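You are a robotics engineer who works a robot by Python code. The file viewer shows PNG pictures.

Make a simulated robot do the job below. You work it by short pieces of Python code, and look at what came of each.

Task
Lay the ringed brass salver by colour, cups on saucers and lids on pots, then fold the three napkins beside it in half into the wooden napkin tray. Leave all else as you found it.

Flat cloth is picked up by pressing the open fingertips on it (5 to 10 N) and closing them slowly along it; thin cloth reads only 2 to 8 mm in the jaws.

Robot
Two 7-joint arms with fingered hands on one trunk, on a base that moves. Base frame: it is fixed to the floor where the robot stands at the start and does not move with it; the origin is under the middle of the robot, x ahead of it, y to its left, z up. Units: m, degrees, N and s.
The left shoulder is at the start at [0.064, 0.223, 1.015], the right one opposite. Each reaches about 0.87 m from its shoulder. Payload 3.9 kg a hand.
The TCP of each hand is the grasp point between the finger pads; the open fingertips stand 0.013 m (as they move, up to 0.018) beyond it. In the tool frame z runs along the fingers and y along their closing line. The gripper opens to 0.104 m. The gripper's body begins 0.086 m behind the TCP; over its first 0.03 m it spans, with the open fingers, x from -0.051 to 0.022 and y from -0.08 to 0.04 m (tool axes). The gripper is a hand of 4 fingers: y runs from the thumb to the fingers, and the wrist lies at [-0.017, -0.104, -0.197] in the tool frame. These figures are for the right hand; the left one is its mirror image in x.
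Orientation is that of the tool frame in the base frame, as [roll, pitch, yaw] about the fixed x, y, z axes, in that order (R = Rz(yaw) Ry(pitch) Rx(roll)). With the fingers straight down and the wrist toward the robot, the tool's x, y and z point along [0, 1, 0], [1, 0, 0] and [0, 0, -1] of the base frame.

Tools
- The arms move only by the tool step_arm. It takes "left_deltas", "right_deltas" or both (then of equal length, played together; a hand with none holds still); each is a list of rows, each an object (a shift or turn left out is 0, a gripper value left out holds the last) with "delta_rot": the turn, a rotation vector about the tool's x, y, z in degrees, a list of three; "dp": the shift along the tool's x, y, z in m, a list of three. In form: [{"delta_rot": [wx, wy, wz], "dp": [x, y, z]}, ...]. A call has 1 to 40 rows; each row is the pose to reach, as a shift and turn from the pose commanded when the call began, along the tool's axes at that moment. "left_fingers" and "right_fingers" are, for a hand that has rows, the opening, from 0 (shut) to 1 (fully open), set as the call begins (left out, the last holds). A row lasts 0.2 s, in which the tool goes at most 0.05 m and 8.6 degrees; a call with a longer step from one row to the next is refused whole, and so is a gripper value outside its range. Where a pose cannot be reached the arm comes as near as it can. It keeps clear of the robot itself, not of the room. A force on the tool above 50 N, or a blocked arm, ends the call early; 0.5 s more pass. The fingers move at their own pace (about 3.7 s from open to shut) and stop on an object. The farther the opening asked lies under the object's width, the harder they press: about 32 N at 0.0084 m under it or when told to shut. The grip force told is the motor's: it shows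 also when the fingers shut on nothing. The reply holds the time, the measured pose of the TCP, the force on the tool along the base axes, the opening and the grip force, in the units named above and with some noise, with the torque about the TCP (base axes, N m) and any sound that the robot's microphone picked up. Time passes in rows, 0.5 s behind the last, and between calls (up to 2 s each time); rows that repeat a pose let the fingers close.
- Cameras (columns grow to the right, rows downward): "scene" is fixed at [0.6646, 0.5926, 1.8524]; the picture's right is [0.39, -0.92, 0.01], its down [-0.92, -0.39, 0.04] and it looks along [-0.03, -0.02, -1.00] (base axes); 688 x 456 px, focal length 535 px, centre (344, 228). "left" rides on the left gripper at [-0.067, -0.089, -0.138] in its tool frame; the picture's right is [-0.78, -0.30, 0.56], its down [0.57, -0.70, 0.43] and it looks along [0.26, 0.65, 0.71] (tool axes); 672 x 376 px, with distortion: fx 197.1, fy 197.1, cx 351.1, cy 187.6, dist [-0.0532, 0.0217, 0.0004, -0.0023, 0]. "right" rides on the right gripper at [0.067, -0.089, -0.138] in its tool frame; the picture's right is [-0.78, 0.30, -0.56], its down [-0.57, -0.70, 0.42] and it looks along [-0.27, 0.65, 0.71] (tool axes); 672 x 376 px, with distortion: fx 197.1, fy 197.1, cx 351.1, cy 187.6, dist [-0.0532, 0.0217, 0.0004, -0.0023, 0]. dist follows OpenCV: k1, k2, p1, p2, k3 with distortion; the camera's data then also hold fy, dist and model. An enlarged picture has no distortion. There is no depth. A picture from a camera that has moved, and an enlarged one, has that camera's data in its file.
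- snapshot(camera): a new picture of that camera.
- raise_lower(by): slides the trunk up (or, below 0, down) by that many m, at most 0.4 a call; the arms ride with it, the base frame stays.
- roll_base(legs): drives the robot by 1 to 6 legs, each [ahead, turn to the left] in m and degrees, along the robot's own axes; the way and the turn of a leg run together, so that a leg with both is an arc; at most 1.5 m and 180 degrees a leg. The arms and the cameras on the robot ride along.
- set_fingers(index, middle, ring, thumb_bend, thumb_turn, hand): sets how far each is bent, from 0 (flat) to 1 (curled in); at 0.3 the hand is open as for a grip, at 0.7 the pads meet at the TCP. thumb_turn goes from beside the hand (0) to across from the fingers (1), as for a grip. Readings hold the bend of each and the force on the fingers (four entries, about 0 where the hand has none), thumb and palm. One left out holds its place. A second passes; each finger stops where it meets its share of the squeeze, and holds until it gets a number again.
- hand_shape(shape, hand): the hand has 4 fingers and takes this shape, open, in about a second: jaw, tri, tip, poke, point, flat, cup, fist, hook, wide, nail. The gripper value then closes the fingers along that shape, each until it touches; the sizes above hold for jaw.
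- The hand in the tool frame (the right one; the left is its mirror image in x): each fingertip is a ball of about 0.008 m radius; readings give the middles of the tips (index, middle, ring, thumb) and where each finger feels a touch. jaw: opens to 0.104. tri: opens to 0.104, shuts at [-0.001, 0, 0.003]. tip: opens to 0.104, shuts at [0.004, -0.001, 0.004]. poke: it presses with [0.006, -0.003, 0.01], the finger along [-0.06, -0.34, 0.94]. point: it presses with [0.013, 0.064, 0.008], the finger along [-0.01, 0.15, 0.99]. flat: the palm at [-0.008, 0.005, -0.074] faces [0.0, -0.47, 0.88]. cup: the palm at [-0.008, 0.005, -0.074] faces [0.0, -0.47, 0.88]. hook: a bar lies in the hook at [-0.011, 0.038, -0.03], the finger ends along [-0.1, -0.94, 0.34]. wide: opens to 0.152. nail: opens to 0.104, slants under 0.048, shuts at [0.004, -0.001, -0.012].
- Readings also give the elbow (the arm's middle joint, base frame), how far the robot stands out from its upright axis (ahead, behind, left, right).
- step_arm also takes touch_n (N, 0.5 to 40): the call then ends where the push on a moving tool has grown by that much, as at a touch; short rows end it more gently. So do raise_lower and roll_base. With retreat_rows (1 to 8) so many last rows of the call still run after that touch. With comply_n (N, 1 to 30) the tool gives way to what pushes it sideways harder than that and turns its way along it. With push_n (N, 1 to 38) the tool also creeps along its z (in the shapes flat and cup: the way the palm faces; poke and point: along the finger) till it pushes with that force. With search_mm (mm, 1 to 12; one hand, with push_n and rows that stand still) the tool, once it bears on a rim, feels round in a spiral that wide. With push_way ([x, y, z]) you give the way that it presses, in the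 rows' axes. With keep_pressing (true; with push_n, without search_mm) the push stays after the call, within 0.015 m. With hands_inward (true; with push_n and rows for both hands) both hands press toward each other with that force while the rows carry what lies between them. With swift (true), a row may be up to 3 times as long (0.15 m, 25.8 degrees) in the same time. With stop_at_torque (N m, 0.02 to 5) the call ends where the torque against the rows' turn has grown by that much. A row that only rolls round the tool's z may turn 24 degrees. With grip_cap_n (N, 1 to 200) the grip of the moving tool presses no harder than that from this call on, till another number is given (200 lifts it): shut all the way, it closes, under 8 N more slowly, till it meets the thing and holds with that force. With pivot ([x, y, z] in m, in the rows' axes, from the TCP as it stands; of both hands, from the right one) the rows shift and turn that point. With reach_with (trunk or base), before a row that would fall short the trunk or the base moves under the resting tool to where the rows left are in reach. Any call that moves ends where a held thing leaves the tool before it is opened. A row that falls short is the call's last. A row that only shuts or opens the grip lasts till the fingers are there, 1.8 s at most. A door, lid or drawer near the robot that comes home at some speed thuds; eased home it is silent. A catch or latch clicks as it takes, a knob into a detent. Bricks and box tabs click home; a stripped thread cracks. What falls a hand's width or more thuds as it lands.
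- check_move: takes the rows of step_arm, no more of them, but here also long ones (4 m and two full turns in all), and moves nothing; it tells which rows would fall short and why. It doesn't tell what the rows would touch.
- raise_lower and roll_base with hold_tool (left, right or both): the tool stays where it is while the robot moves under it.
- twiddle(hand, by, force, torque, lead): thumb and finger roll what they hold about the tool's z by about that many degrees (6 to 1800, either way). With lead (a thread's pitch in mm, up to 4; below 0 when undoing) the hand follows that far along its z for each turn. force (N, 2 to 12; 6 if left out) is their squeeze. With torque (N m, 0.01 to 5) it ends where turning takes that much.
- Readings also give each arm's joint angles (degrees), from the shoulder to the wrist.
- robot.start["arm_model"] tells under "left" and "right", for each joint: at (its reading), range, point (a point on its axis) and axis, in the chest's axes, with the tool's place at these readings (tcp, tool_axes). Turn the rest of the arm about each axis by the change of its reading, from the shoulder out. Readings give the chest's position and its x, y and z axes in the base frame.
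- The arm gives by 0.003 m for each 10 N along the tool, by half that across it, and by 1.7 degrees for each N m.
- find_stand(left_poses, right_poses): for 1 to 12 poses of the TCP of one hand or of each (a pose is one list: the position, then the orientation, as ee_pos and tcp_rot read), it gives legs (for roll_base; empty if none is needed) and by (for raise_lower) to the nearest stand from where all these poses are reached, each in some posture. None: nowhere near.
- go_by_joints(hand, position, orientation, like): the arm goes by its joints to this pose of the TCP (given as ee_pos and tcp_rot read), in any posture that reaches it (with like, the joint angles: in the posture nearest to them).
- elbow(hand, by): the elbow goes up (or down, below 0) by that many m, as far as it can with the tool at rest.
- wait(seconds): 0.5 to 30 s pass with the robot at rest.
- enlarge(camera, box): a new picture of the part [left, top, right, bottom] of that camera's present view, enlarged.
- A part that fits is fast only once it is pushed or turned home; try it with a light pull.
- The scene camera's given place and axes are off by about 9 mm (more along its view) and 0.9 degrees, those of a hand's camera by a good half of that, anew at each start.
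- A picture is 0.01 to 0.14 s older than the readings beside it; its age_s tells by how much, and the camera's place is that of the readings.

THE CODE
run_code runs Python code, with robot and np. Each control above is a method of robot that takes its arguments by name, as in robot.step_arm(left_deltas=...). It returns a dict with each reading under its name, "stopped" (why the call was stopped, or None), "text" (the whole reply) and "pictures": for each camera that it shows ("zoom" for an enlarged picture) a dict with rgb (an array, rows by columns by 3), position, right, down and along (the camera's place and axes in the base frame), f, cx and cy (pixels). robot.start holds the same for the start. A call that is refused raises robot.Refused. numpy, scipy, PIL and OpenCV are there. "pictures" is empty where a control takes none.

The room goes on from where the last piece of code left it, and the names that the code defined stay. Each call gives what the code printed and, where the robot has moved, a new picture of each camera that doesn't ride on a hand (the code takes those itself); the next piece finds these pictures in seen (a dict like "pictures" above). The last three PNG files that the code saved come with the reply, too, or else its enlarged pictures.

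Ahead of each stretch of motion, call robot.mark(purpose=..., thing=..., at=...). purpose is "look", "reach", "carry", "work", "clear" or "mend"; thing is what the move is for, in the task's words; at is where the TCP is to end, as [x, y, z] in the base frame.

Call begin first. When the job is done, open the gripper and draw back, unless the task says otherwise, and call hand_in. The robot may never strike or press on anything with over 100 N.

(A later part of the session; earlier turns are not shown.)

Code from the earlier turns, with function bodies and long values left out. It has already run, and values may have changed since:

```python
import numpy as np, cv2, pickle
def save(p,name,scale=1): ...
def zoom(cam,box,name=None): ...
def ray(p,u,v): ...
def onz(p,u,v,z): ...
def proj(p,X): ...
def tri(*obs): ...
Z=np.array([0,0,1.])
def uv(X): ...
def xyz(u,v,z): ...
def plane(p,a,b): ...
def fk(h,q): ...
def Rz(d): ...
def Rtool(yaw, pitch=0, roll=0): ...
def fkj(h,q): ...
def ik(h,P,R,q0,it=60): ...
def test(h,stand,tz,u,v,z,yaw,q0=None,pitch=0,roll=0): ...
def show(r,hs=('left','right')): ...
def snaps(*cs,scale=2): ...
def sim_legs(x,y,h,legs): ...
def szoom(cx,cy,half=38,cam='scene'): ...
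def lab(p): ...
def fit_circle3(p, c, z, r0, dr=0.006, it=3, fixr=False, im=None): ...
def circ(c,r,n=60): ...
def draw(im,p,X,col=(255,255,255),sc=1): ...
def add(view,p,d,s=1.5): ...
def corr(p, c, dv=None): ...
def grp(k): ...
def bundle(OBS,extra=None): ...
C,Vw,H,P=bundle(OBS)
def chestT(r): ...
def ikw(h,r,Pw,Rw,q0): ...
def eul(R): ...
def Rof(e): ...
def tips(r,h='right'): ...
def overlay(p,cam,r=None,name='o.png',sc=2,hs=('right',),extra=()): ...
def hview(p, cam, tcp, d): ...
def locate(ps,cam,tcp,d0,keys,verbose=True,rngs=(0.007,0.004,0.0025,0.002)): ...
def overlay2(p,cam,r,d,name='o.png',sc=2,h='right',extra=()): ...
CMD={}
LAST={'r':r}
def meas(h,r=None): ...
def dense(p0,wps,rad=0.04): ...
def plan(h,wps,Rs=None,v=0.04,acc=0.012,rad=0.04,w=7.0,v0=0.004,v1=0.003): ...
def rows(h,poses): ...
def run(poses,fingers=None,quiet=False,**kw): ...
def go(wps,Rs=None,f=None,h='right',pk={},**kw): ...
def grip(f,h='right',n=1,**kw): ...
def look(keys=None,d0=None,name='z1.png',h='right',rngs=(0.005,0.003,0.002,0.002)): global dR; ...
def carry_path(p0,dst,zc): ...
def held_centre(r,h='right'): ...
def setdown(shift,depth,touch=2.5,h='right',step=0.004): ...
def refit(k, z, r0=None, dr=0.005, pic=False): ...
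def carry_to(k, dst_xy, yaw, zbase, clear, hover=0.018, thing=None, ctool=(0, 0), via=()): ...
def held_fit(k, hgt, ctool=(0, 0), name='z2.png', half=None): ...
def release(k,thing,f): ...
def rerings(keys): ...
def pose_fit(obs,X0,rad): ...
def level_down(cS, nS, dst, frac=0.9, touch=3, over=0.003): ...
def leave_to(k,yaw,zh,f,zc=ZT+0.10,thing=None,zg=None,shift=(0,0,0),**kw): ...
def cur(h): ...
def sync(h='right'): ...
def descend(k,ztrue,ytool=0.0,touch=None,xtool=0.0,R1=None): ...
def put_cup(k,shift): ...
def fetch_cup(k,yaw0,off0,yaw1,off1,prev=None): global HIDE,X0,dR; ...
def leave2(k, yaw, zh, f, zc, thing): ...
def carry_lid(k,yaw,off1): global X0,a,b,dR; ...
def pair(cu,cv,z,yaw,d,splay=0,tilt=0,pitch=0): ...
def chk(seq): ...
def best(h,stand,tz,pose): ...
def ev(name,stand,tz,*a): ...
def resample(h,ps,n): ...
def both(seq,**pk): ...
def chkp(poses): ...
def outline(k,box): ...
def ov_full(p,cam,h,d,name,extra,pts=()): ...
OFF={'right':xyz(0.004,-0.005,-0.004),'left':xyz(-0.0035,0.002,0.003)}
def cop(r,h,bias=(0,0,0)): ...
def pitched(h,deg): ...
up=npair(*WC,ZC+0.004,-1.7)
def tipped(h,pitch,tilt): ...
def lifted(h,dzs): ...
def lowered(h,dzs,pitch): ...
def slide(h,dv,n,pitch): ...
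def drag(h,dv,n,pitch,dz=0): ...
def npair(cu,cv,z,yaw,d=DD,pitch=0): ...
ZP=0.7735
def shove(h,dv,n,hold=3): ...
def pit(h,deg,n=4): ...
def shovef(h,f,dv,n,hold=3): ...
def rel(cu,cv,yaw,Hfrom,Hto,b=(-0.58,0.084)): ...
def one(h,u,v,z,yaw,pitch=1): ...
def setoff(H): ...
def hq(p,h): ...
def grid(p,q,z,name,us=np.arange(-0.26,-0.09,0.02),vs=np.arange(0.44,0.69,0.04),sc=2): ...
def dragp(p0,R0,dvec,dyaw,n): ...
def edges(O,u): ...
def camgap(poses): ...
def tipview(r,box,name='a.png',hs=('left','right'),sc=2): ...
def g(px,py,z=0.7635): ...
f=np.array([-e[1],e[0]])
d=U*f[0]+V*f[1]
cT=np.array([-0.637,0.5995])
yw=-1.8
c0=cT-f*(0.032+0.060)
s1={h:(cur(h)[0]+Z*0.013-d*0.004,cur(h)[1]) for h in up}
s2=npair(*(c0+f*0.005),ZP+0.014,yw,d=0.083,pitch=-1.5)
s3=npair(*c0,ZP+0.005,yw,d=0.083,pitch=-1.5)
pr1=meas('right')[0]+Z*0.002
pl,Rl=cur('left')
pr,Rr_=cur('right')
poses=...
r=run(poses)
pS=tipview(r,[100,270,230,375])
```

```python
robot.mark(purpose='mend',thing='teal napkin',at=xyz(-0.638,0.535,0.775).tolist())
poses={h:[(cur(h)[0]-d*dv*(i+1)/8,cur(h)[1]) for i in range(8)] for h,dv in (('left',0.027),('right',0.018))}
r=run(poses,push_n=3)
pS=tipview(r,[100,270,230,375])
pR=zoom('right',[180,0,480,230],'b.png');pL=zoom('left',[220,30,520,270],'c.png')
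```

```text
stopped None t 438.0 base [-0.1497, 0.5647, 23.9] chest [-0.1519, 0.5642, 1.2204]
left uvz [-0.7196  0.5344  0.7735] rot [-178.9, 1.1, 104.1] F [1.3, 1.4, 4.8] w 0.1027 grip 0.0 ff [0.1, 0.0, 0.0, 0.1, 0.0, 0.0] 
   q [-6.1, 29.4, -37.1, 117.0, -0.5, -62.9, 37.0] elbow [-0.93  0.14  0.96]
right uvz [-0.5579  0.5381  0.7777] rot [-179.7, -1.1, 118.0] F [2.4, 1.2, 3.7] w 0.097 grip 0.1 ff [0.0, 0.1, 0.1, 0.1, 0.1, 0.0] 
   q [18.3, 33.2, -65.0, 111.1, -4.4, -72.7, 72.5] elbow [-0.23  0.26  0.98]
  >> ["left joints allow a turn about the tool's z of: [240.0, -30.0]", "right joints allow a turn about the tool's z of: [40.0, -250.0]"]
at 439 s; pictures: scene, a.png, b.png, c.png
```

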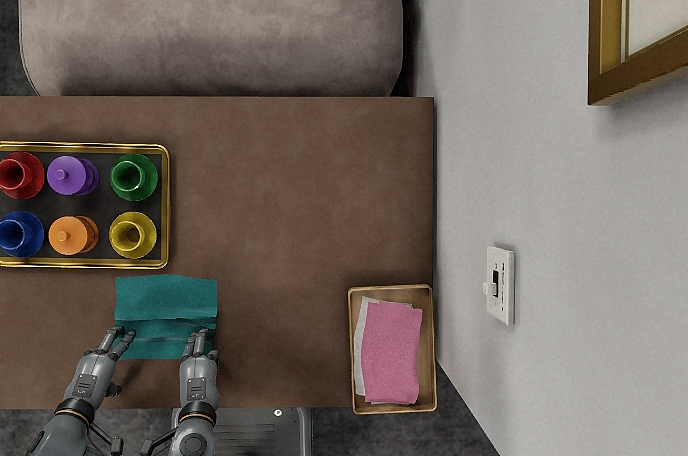

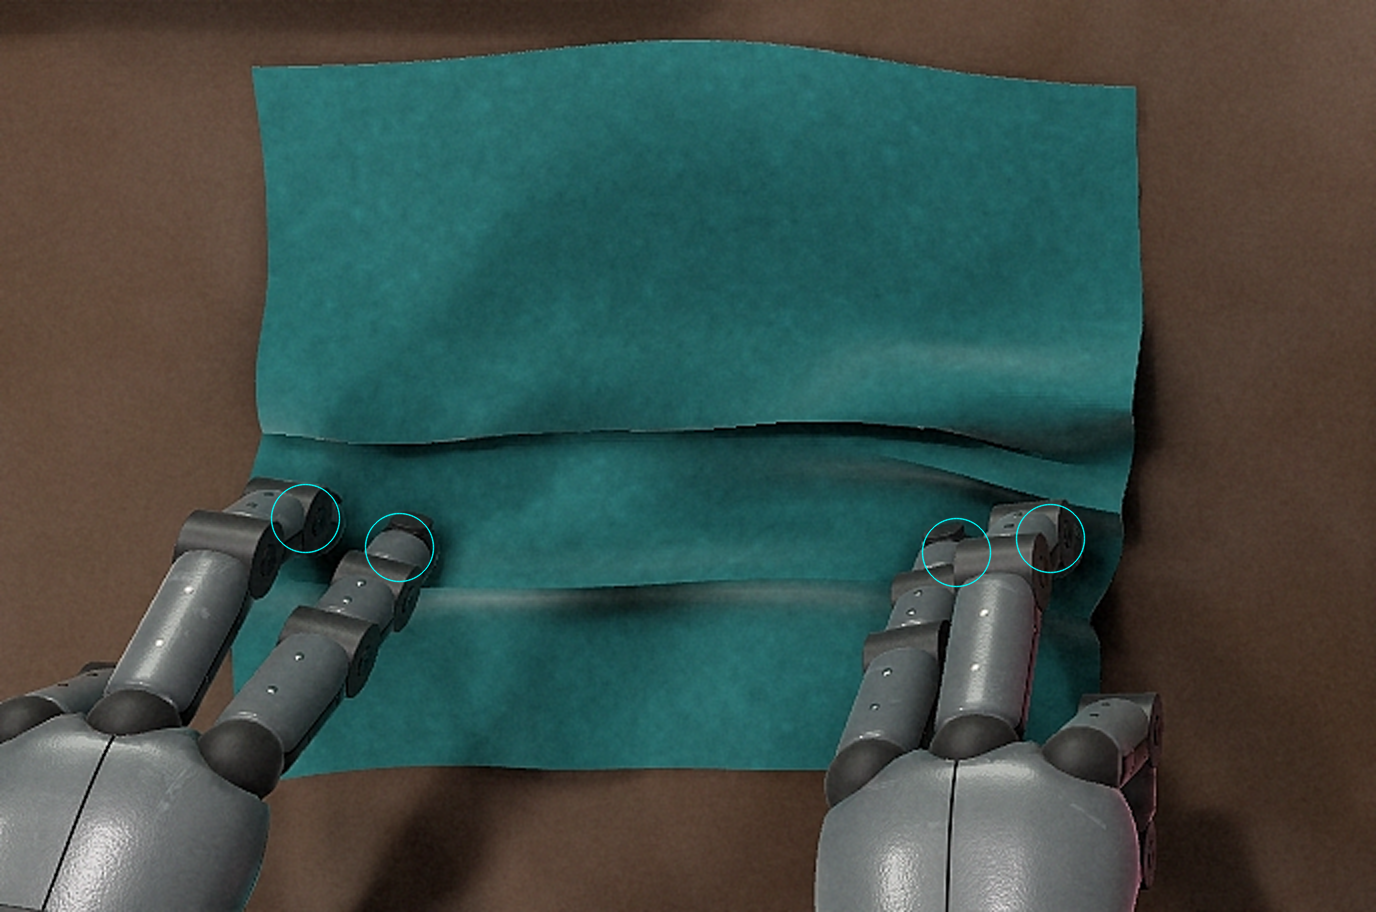

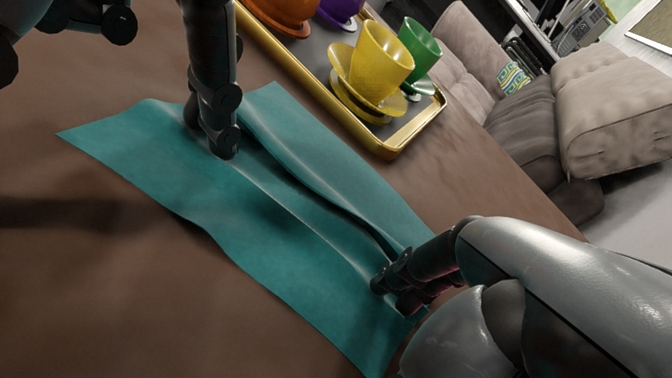

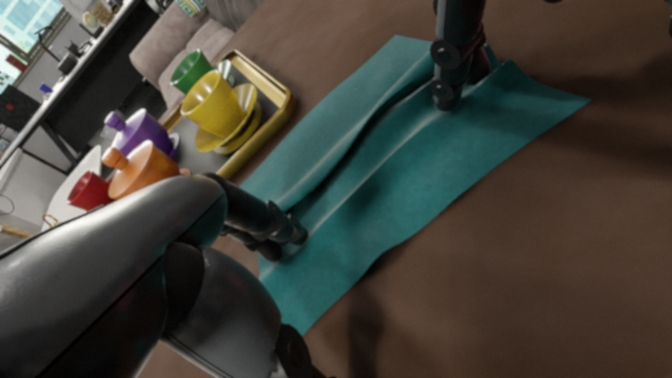

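```python
print(r['text'])
qS=corr(pS,C['S']);print(g(330,66),g(330,440,0.772),g(330,772),g(1030,82),g(800,770),g(1030,412,0.775),g(1030,460,0.775))
```

```text
clock: 438.0
left_ee_pos: [0.2108, 0.8712, 0.7735]
left_tcp_rot: [-178.9, 1.1, 104.1]
left_force: [1.3, 1.4, 4.8]
left_ft_torque: [0.04, -0.27, -0.02]
left_width: 0.1027
left_finger_force: 0.0
left_shape: tri
left_bend: [0.31, 0.3, 0.95, 0.3, 0.98]
left_finger forces: [0.1, 0.0, 0.0, 0.1, 0.0, 0.0]
left_fingertips: [[-0.0119, 0.0571, 0.0025], [0.0114, 0.0602, 0.0039], [0.0306, -0.007, -0.0537], [0.0, -0.06, 0.0012]]
left_joint angles: [-6.1, 29.4, -37.1, 117.0, -0.5, -62.9, 37.0]
left_elbow: [-0.236, 0.9092, 0.9591]
right_ee_pos: [0.2773, 0.7238, 0.7777]
right_tcp_rot: [-179.7, -1.1, 118.0]
right_force: [2.4, 1.2, 3.7]
right_ft_torque: [0.08, -0.24, -0.02]
right_width: 0.097
right_finger_force: 0.1
right_shape: tri
right_bend: [0.3, 0.3, 0.95, 0.35, 0.98]
right_finger forces: [0.0, 0.1, 0.1, 0.1, 0.1, 0.0]
right_fingertips: [[0.0109, 0.059, 0.0026], [-0.0109, 0.06, 0.0032], [-0.0304, -0.0067, -0.0536], [0.0002, -0.0597, 0.0008]]
right_joint angles: [18.3, 33.2, -65.0, 111.1, -4.4, -72.7, 72.5]
right_elbow: [0.1528, 0.3131, 0.9819]
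left joints allow a turn about the tool's z of: [240.0, -30.0]
right joints allow a turn about the tool's z of: [40.0, -250.0]
trunk travel left (down, up): [-0.673, 0.267]
robot x, y, heading: [-0.1497, 0.5647, 23.9]
stands out: [0.54, 0.24, 0.42, 0.42]
chest position: [-0.1519, 0.5642, 1.2204]
chest axes: [[0.9157, 0.4019, 0.0001], [-0.4019, 0.9157, 0.0], [-0.0001, -0.0001, 1.0]]
[-0.7194  0.704   0.7635] [-0.7176  0.6173  0.772 ] [-0.7224  0.5366  0.7635] [-0.5555  0.6994  0.7635] [-0.6118  0.5363  0.7635] [-0.5537  0.6235  0.775 ] [-0.5538  0.6123  0.775 ]
at 439 s; pictures: none, as the robot has not moved
```

```python
robot.mark(purpose='mend',thing='teal napkin',at=xyz(-0.637,0.56,0.78).tolist())
s1={h:(cur(h)[0]+Z*0.028+d*0.002,cur(h)[1]) for h in up}
s2=npair(-0.637,0.604,ZP+0.028,-1,d=0.081,pitch=5);s3=npair(-0.637,0.606,ZP+0.009,-1,d=0.081,pitch=5)
poses=both([s1,s2,s3],rad=0.012,v=0.025,acc=0.008);print(camgap(poses))
if chkp(poses):
    r=run(poses,quiet=True)
    for h in up: print(h,[uv(t+OFF[h]) for t in tips(r,h)])
pS=tipview(r,[100,270,230,385])
pR=zoom('right',[150,30,480,376],'b.png');pL=zoom('left',[220,30,560,376],'c.png')
```

```text
[0.059 0.059 0.059 0.059 0.059 0.059 0.059 0.059]
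['every row is in reach']
  >> ["left joints allow a turn about the tool's z of: [230.0, -30.0]", "right joints allow a turn about the tool's z of: [40.0, -70.0]"]
left [array([-0.6988,  0.663 ,  0.7857]), array([-0.7215,  0.6694,  0.7841]), array([-0.7514,  0.6009,  0.8352]), array([-0.7265,  0.5489,  0.7766])]
right [array([-0.5729,  0.6631,  0.7861]), array([-0.5514,  0.6664,  0.7852]), array([-0.5236,  0.5967,  0.8345]), array([-0.5501,  0.5466,  0.7755])]
at 442 s; pictures: scene, a.png, b.png, c.png
```

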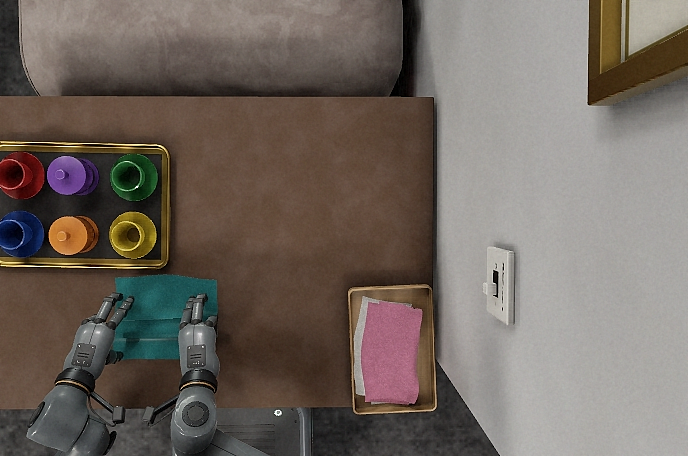

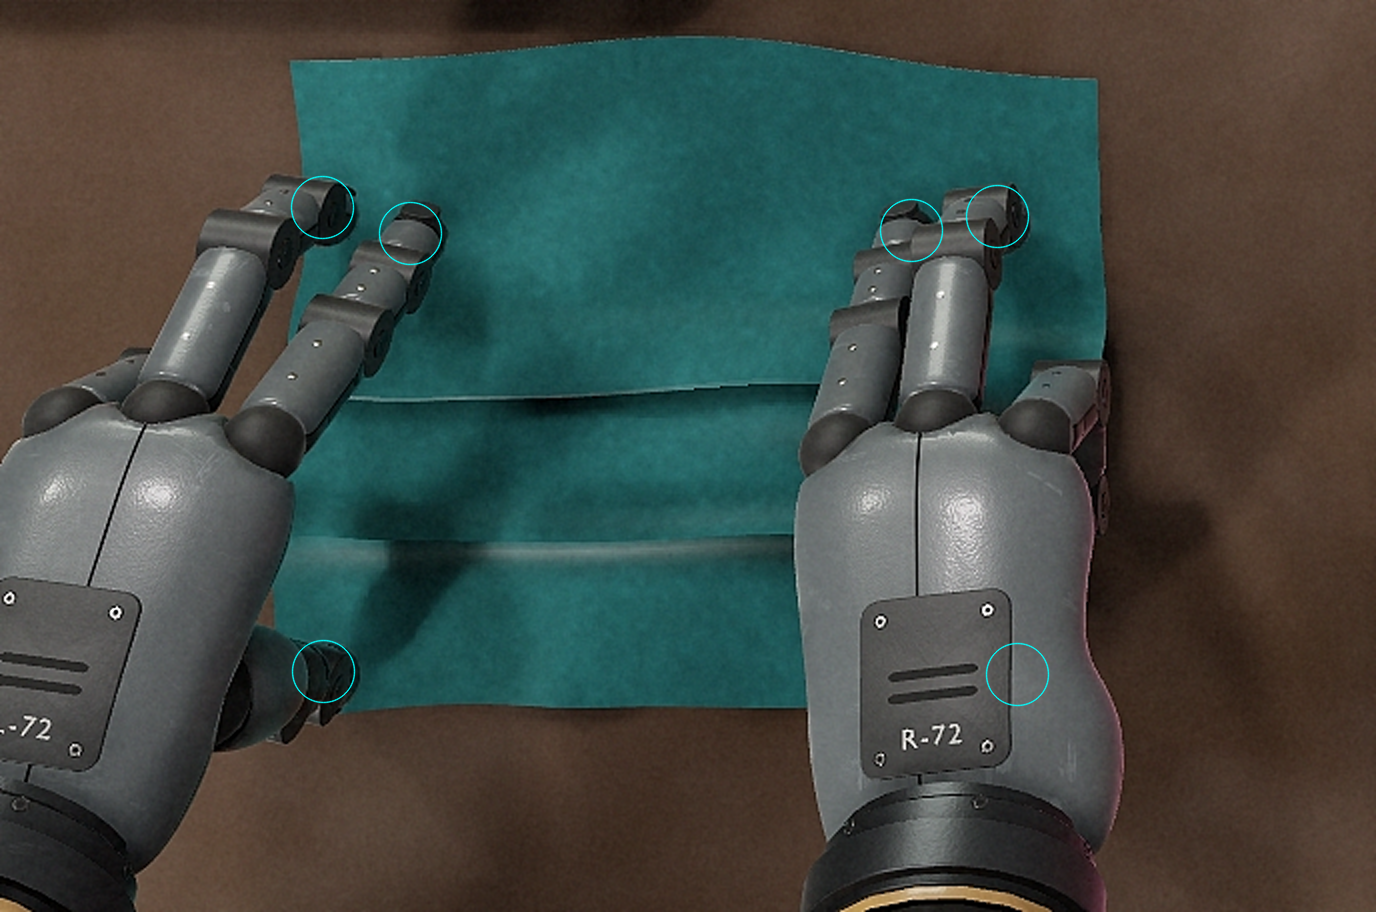

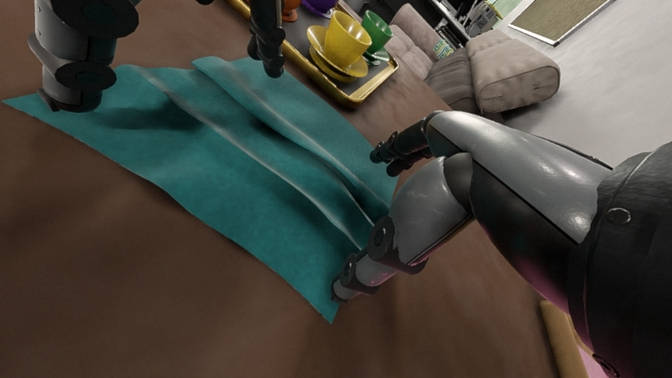

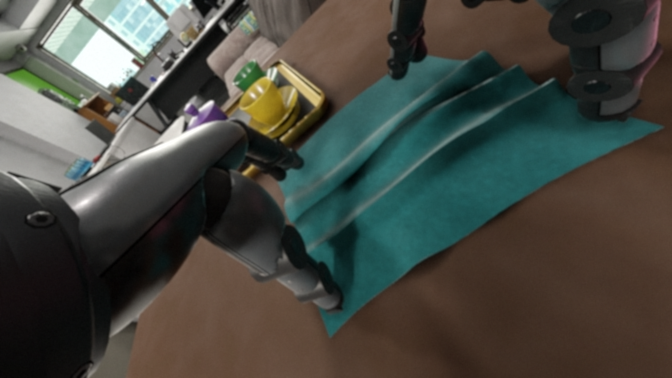

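```python
poses={h:[(cur(h)[0]-Z*0.003,cur(h)[1])]*4+[(cur(h)[0]-Z*0.003-d*0.051*(i+1)/12,cur(h)[1]) for i in range(12)] for h in up}
r=run(poses,push_n=3)
for h in up: print(h,[uv(t+OFF[h]) for t in tips(r,h)])
pS=tipview(r,[100,270,230,395])
pR=zoom('right',[100,0,480,376],'b.png');pL=zoom('left',[220,0,672,376],'c.png')
```

```text
stopped None t 447.9 base [-0.1497, 0.5647, 23.9] chest [-0.1517, 0.564, 1.2205]
left uvz [-0.7172  0.5546  0.7736] rot [175.2, 1.4, 105.2] F [2.6, 0.8, 4.1] w 0.103 grip 0.0 ff [0.0, 0.1, 0.0, 0.0, 0.7, 0.1] 
   q [-7.1, 27.1, -36.3, 114.1, -6.2, -56.1, 38.7] elbow [-0.92  0.13  0.96]
right uvz [-0.5588  0.562   0.7799] rot [174.3, -1.0, 119.0] F [3.4, 0.6, 4.8] w 0.0922 grip 0.0 ff [0.0, 0.1, 0.0, 0.0, 0.0, 0.1] 
   q [17.9, 32.6, -64.4, 107.9, -10.7, -67.4, 73.3] elbow [-0.23  0.26  0.98]
  >> ["left joints allow a turn about the tool's z of: [290.0, -30.0]", "right joints allow a turn about the tool's z of: [40.0, -80.0]"]
left [array([-0.7002,  0.6128,  0.7792]), array([-0.7228,  0.6191,  0.7775]), array([-0.7528,  0.5508,  0.8288]), array([-0.7276,  0.4987,  0.7704])]
right [array([-0.574 ,  0.6134,  0.7794]), array([-0.5525,  0.6167,  0.7785]), array([-0.5247,  0.5472,  0.828 ]), array([-0.5534,  0.5044,  0.7684])]
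at 449 s; pictures: scene, a.png, b.png, c.png
```

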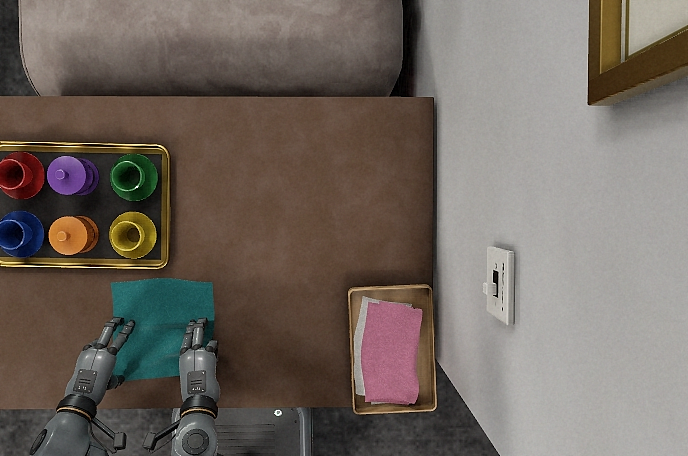

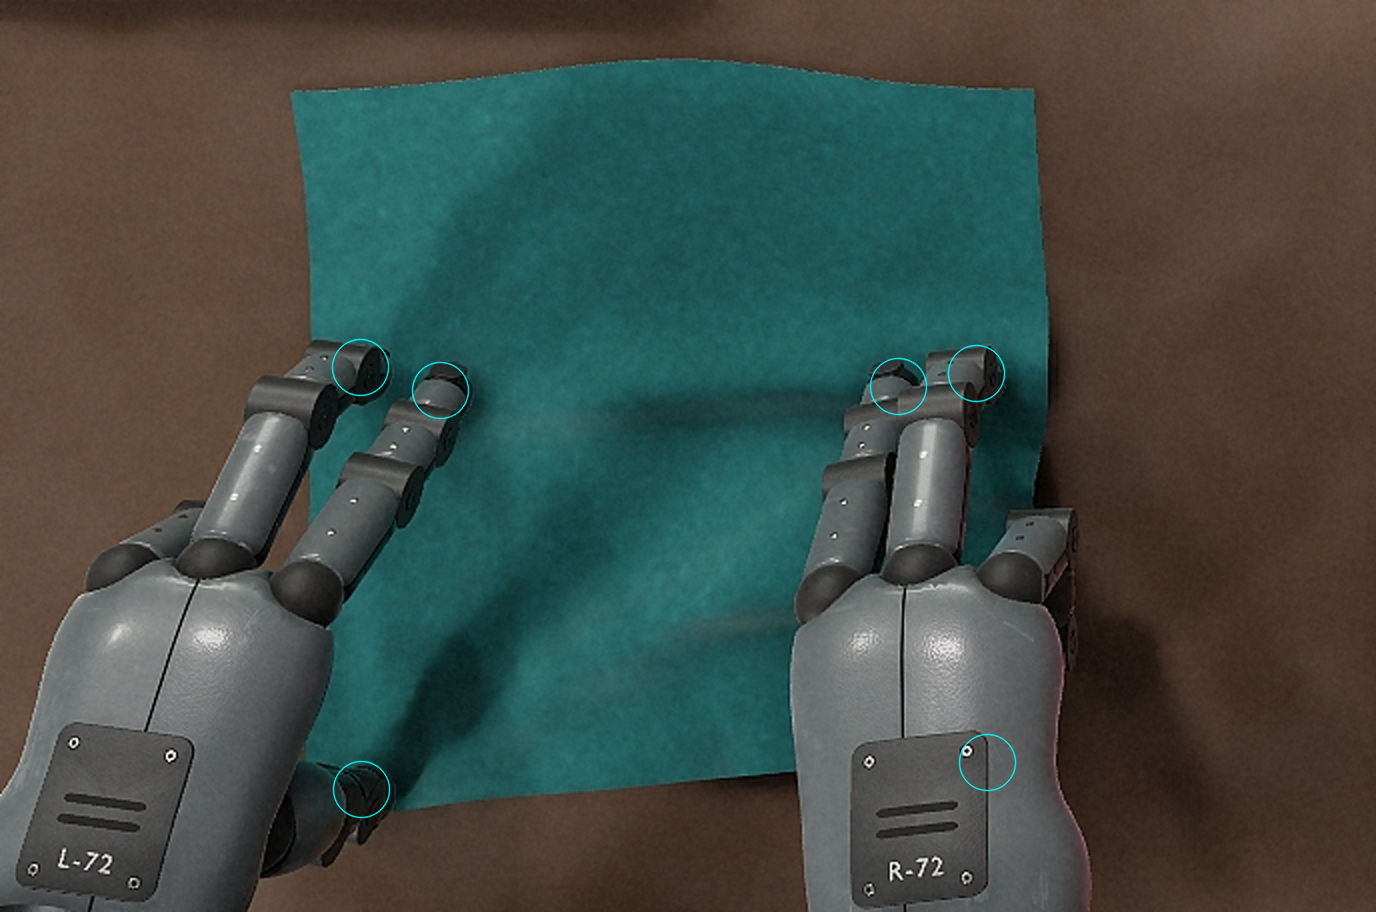

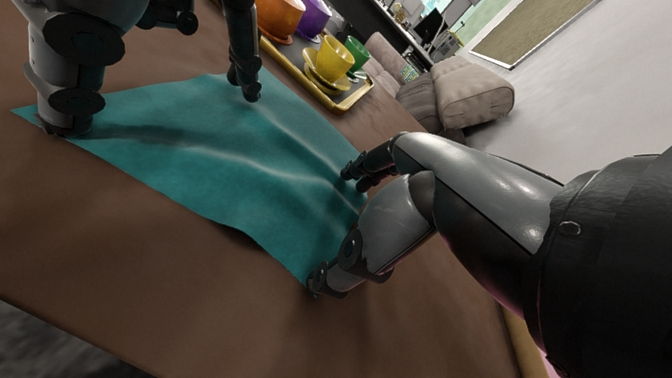

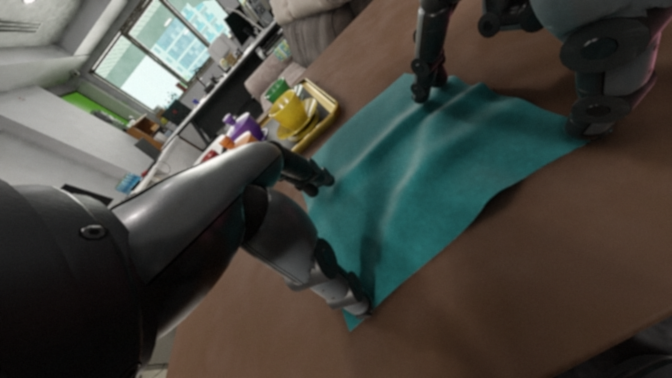

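```python
qS=corr(pS,C['S']);print(g(370,90),g(400,808),g(310,400),g(980,88),g(795,772),g(1047,380))
qL=hq(pL,'left');print(uv(onz(qL,585,143,0.7635)))
robot.mark(purpose='reach',thing='teal napkin',at=xyz(-0.637,0.618,0.776).tolist())
s1={h:(cur(h)[0]+Z*0.016,cur(h)[1]) for h in up}
s2={'left':one('left',-0.719,0.616,ZP+0.018,0.5,pitch=3),'right':one('right',-0.556,0.620,ZP+0.018,-0.5,pitch=3)}
poses=both([s1,s2],rad=0.008,v=0.025,acc=0.008);print(camgap(poses))
r=run(poses,quiet=True)
r=robot.set_fingers(index=0.7,middle=0.7,thumb_bend=0.3,hand='left');LAST['r']=r
r=robot.set_fingers(index=0.7,middle=0.7,thumb_bend=0.32,hand='right');LAST['r']=r
for h in up: print(h,r[h+'_bend'],r[h+'_fingertips'],[uv(t+OFF[h]) for t in tips(r,h)])
pR=zoom('right',[100,0,480,376],'b.png');pL=zoom('left',[220,0,672,376],'c.png')
```

```text
[-0.7243  0.6943  0.7635] [-0.7197  0.4912  0.7635] [-0.7427  0.6071  0.7635] [-0.5543  0.694   0.7635] [-0.6087  0.5006  0.7635] [-0.5366  0.6115  0.7635]
[-0.5574  0.5017  0.7635]
[0.059 0.059 0.058 0.058 0.058 0.057]
  >> ["left joints allow a turn about the tool's z of: [230.0, -30.0]", "right joints allow a turn about the tool's z of: [40.0, -230.0]"]
left [0.7, 0.7, 0.95, 0.35, 0.98] [[-0.0068, 0.0082, 0.0041], [0.011, 0.008, 0.0036], [0.0306, -0.007, -0.0537], [0.0, -0.06, 0.0012]] [array([-0.7116,  0.6234,  0.788 ]), array([-0.7293,  0.6252,  0.7881]), array([-0.7522,  0.6095,  0.8439]), array([-0.7261,  0.5564,  0.7868])]
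right [0.68, 0.64, 0.95, 0.35, 0.97] [[0.0078, 0.0094, 0.005], [-0.0109, 0.0133, 0.005], [-0.0304, -0.0067, -0.0536], [0.0015, -0.0576, 0.0027]] [array([-0.5644,  0.6283,  0.7875]), array([-0.5463,  0.6343,  0.7873]), array([-0.523 ,  0.6132,  0.8441]), array([-0.5506,  0.5625,  0.7854])]
at 453 s; pictures: scene, b.png, c.png
```

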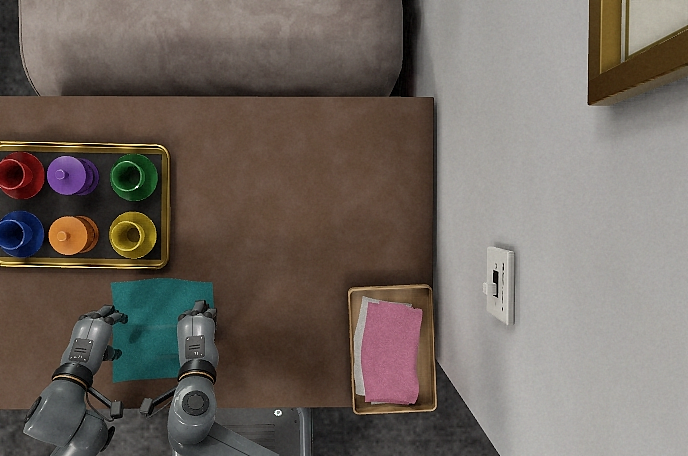

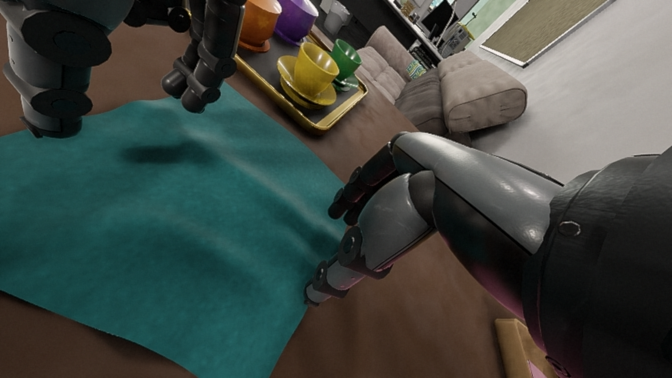

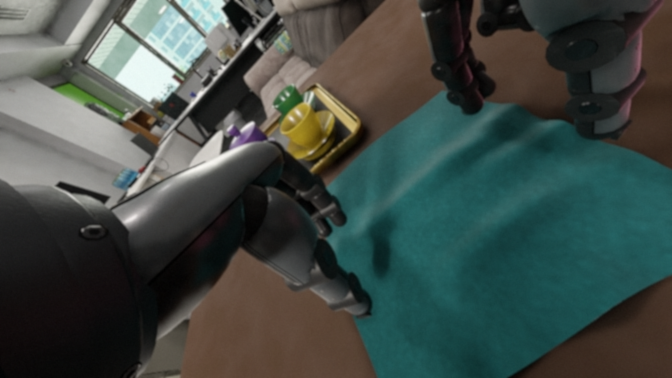

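```python
T0={h:np.array(r[h+'_ft_torque']) for h in up}
poses={h:[(cur(h)[0]-Z*z,cur(h)[1]) for z in (0.004,0.009,0.012,0.014)] for h in up}
r=run(poses,quiet=True)
r=run({h:[cur(h)]*5 for h in up},push_n=5)
for h in up: print(h,r[h+'_bend'],cop(r,h,T0[h]),[uv(t+OFF[h]) for t in tips(r,h)])
pS=tipview(r,[100,270,230,395])
```

```text
>> ["left joints allow a turn about the tool's z of: [230.0, -30.0]", "right joints allow a turn about the tool's z of: [40.0, -70.0]"]
stopped None t 455.6 base [-0.1497, 0.5647, 23.9] chest [-0.1524, 0.5639, 1.2206]
left uvz [-0.7161  0.6137  0.7716] rot [176.7, 1.3, 106.4] F [0.5, 0.9, 5.7] w 0.0544 grip 0.2 ff [0.0, 0.1, 0.1, 0.0, 0.1, 0.1] 
   q [3.5, 23.8, -34.7, 103.9, -0.5, -58.0, 37.2] elbow [-0.9   0.19  0.95]
right uvz [-0.5578  0.6267  0.7778] rot [176.6, -1.3, 119.4] F [0.9, 0.8, 4.7] w 0.0518 grip 0.2 ff [0.1, 0.0, 0.0, 0.0, 0.1, 0.0] 
   q [25.6, 29.3, -60.9, 97.5, -0.2, -63.5, 68.0] elbow [-0.25  0.3   0.99]
  >> ["left joints allow a turn about the tool's z of: [230.0, -30.0]", "right joints allow a turn about the tool's z of: [40.0, -60.0]"]
left [0.7, 0.7, 0.95, 0.3, 0.98] [ 0.005  -0.0361] [array([-0.7108,  0.6245,  0.7711]), array([-0.7285,  0.6263,  0.7712]), array([-0.7513,  0.6106,  0.8271]), array([-0.725 ,  0.5573,  0.7696])]
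right [0.69, 0.7, 0.95, 0.35, 0.97] [-0.0057 -0.0546] [array([-0.5639,  0.6285,  0.7707]), array([-0.5465,  0.6291,  0.7693]), array([-0.5236,  0.6142,  0.8262]), array([-0.5508,  0.5626,  0.7687])]
at 456 s; pictures: scene, a.png
```

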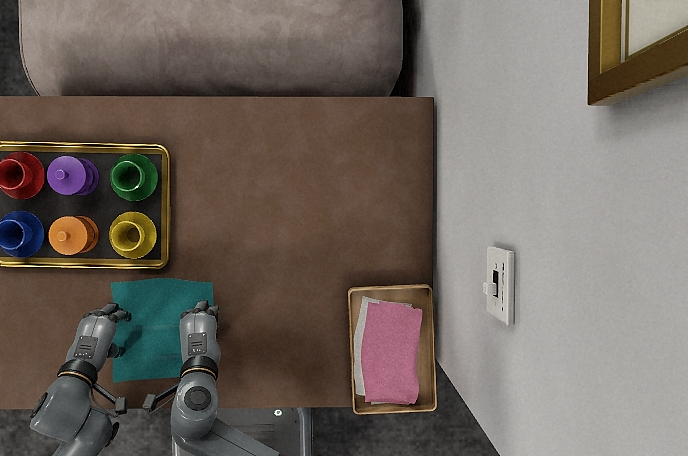

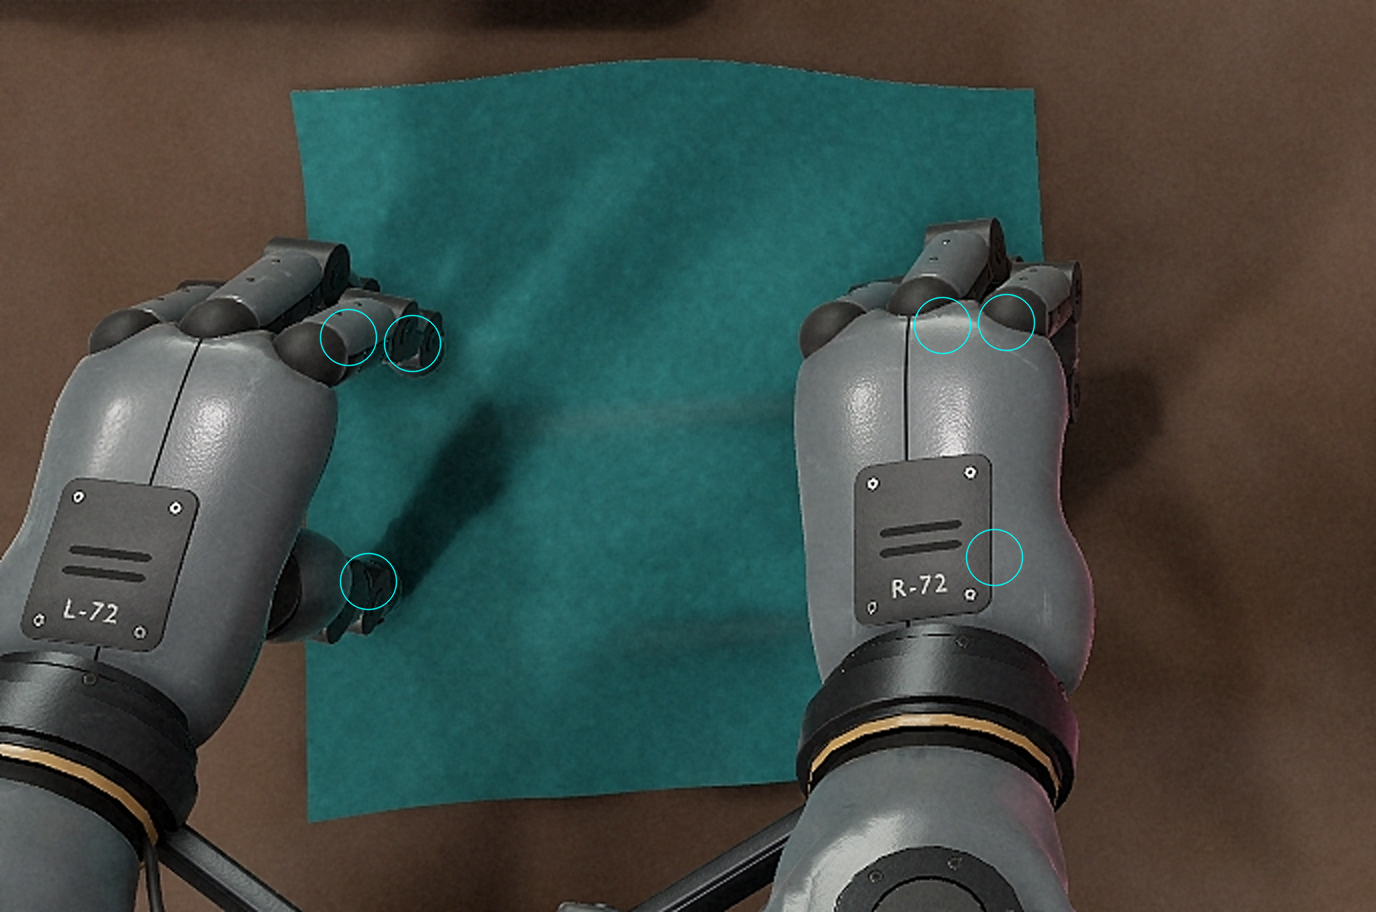

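```python
robot.mark(purpose='work',thing='teal napkin',at=xyz(-0.637,0.618,0.775).tolist())
r=run({'left':pit('left',-0.5,4),'right':pit('right',-1.2,4)},push_n=5,quiet=True)
for h in up: print(h,r[h+'_force'],cop(r,h,T0[h]))
try:
    r=robot.set_fingers(thumb_bend=0.7,hand='both')
except robot.Refused as ex:
    print('refused',ex)
    r=robot.set_fingers(thumb_bend=0.7,hand='left');show(r,['left'])
    r=robot.set_fingers(thumb_bend=0.7,hand='right')
LAST['r']=r;show(r,up)
for h in up: print(h,r[h+'_bend'],[uv(t+OFF[h]) for t in tips(r,h)])
pS=tipview(r,[100,270,230,395])
pR=zoom('right',[150,30,480,280],'b.png');pL=zoom('left',[220,30,560,300],'c.png')
```

```text
>> ["left joints allow a turn about the tool's z of: [230.0, -30.0]", "right joints allow a turn about the tool's z of: [30.0, -220.0]"]
left [1.3, 1.1, 5.1] [ 0.007  -0.0052]
right [1.3, 0.5, 5.5] [-0.0076 -0.0221]
refused name a hand and at least one of index, middle, ring, thumb_bend, thumb_turn, and nothing else
stopped None t 457.9 base [-0.1497, 0.5647, 23.9] chest [-0.1523, 0.5638, 1.2204]
left uvz [-0.7155  0.6133  0.7723] rot [177.7, 1.4, 106.4] F [-1.8, -0.4, 6.5] w 0.001 grip 0.0 ff [0.0, 0.1, 0.0, 0.0, 0.0, 0.0] 
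   q [4.0, 23.8, -34.6, 104.0, 0.5, -59.2, 36.8] elbow [-0.9   0.19  0.95]
stopped None t 459.1 base [-0.1498, 0.5646, 23.9] chest [-0.154, 0.5629, 1.2203]
left uvz [-0.7158  0.6126  0.7723] rot [177.3, 1.3, 106.4] F [0.9, 0.4, 4.1] w 0.0026 grip 0.1 ff [0.0, 0.0, 0.0, 0.0, 0.0, 0.1] 
   q [3.9, 23.7, -34.6, 103.8, 0.2, -58.8, 37.0] elbow [-0.9   0.19  0.95]
right uvz [-0.5584  0.6236  0.7805] rot [177.5, -1.5, 119.6] F [-4.9, -4.4, 10.1] w 0.0125 grip 0.1 ff [0.1, 0.1, 0.1, 0.1, 0.0, 0.0] 
   q [25.9, 29.3, -60.6, 98.0, 1.4, -64.2, 67.2] elbow [-0.25  0.3   0.99]
left [0.68, 0.7, 0.95, 0.71, 0.97] [array([-0.7091,  0.6253,  0.772 ]), array([-0.7282,  0.6252,  0.7718]), array([-0.751 ,  0.61  ,  0.8279]), array([-0.712 ,  0.6071,  0.7718])]
right [0.7, 0.7, 0.95, 0.69, 0.98] [array([-0.565 ,  0.6235,  0.7724]), array([-0.5466,  0.6264,  0.773 ]), array([-0.5241,  0.6121,  0.8289]), array([-0.5598,  0.5972,  0.7707])]
at 459 s; pictures: scene, a.png, b.png, c.png
```

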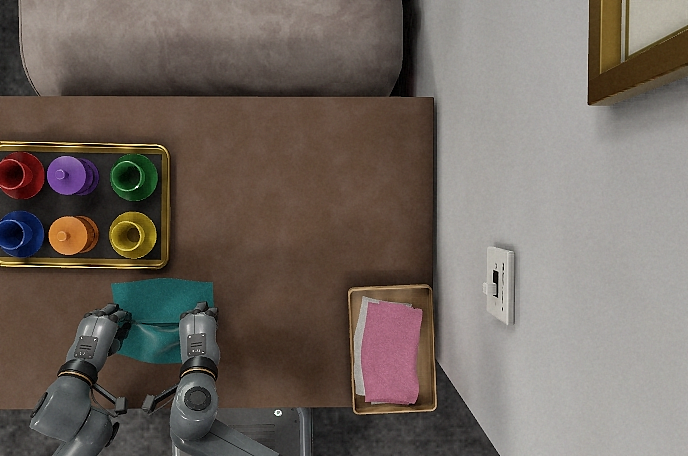

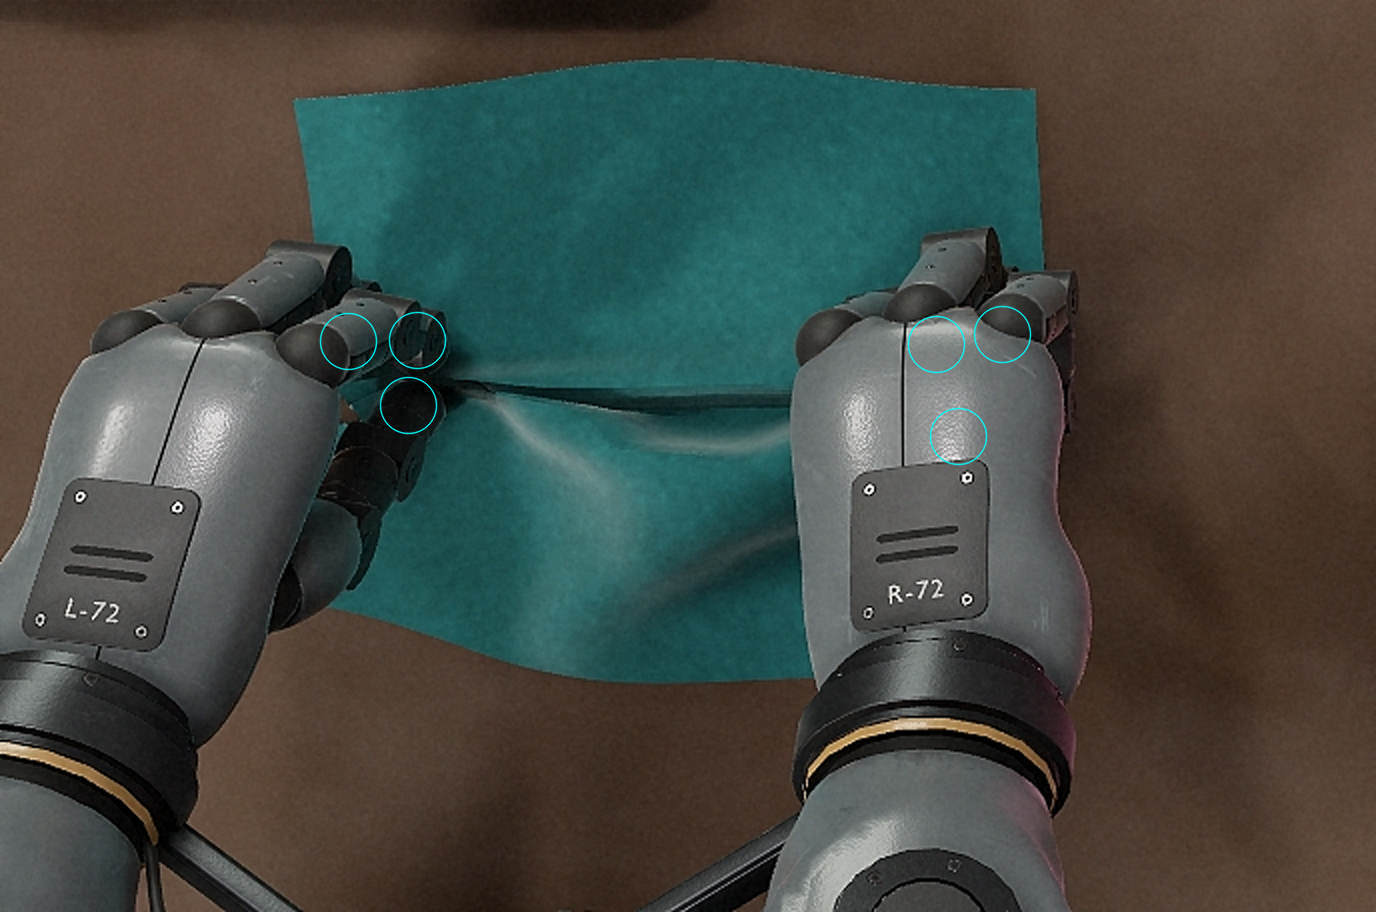

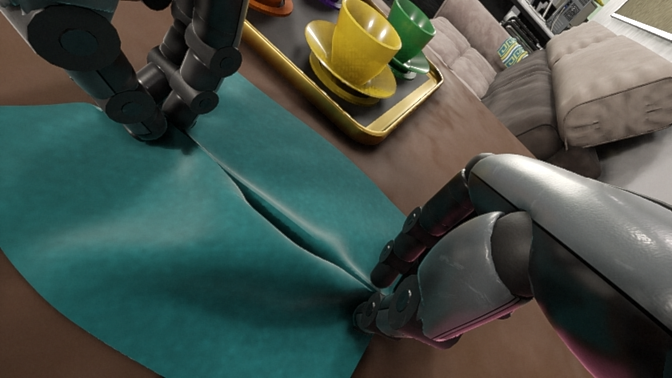

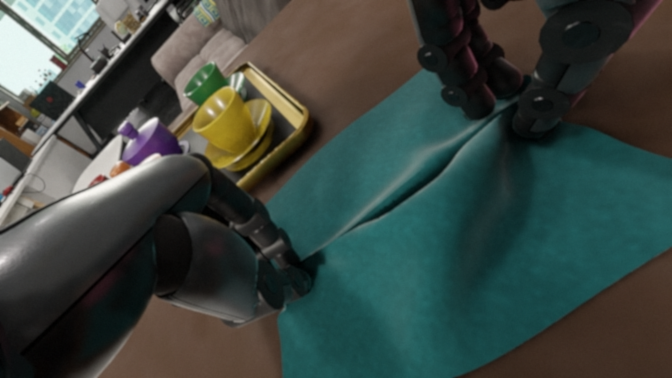

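```python
CMD.clear()
r=run({h:[cur(h)]*6 for h in up},fingers={'left':0,'right':0},push_n=3)
for h in up: print(h,r[h+'_bend'],[uv(t+OFF[h]) for t in tips(r,h)])
pS0=zoom('scene',[100,270,230,395],'a0.png')
robot.mark(purpose='carry',thing='teal napkin',at=xyz(-0.15,0.555,0.80).tolist())
r=run({h:lifted(h,[0.004,0.010,0.018,0.027,0.035,0.040]) for h in up})
pR=zoom('right',[100,30,480,330],'b.png');pL=zoom('left',[220,30,600,330],'c.png');pS=tipview(r,[100,270,230,395])
```

```text
stopped None t 461.4 base [-0.1498, 0.5646, 23.9] chest [-0.1528, 0.5638, 1.2205]
left uvz [-0.7165  0.6133  0.773 ] rot [177.5, 1.3, 106.4] F [0.2, 0.0, 3.3] w 0.0 grip 32.1 ff [0.0, 0.0, 0.1, 0.1, 0.0, 0.1] 
   q [3.9, 23.8, -34.5, 104.1, 0.4, -59.1, 36.9] elbow [-0.9   0.19  0.95]
right uvz [-0.5577  0.6255  0.7788] rot [177.4, -1.2, 119.6] F [-2.1, -0.3, 3.7] w 0.0 grip 32.5 ff [0.0, 0.0, 0.1, 0.1, 0.0, 0.0] 
   q [25.9, 29.3, -60.6, 97.7, 1.1, -64.1, 67.2] elbow [-0.25  0.3   0.99]
  >> ["left joints allow a turn about the tool's z of: [230.0, -30.0]", "right joints allow a turn about the tool's z of: [30.0, -220.0]"]
left [0.66, 0.72, 1.0, 0.7, 1.0] [array([-0.7112,  0.6237,  0.7717]), array([-0.7301,  0.6191,  0.7731]), array([-0.7505,  0.6113,  0.8389]), array([-0.716 ,  0.6079,  0.7716])]
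right [0.7, 0.72, 1.0, 0.7, 1.0] [array([-0.5637,  0.6229,  0.7711]), array([-0.5456,  0.6221,  0.7719]), array([-0.5239,  0.6158,  0.838 ]), array([-0.5563,  0.6075,  0.7703])]
stopped None t 463.0 base [-0.1498, 0.5646, 23.9] chest [-0.152, 0.5641, 1.2204]
left uvz [-0.7169  0.6128  0.8122] rot [177.6, 1.4, 106.4] F [0.1, -0.8, 0.0] w 0.0 grip 32.1 ff [0.0, 0.1, 0.1, 0.0, 0.0, 0.1] 
   q [4.8, 24.7, -33.1, 110.2, 2.6, -65.5, 35.7] elbow [-0.91  0.2   0.95]
right uvz [-0.5573  0.626   0.8176] rot [177.4, -1.1, 119.6] F [-0.4, 1.3, -0.5] w 0.0 grip 31.8 ff [0.0, 0.0, 0.1, 0.0, 0.0, 0.1] 
   q [26.9, 30.5, -58.3, 103.6, 3.7, -69.6, 65.0] elbow [-0.25  0.31  1.  ]
  >> ["left joints allow a turn about the tool's z of: [230.0, -30.0]", "right joints allow a turn about the tool's z of: [30.0, -230.0]"]
at 463 s; pictures: scene, b.png, c.png, a.png
```

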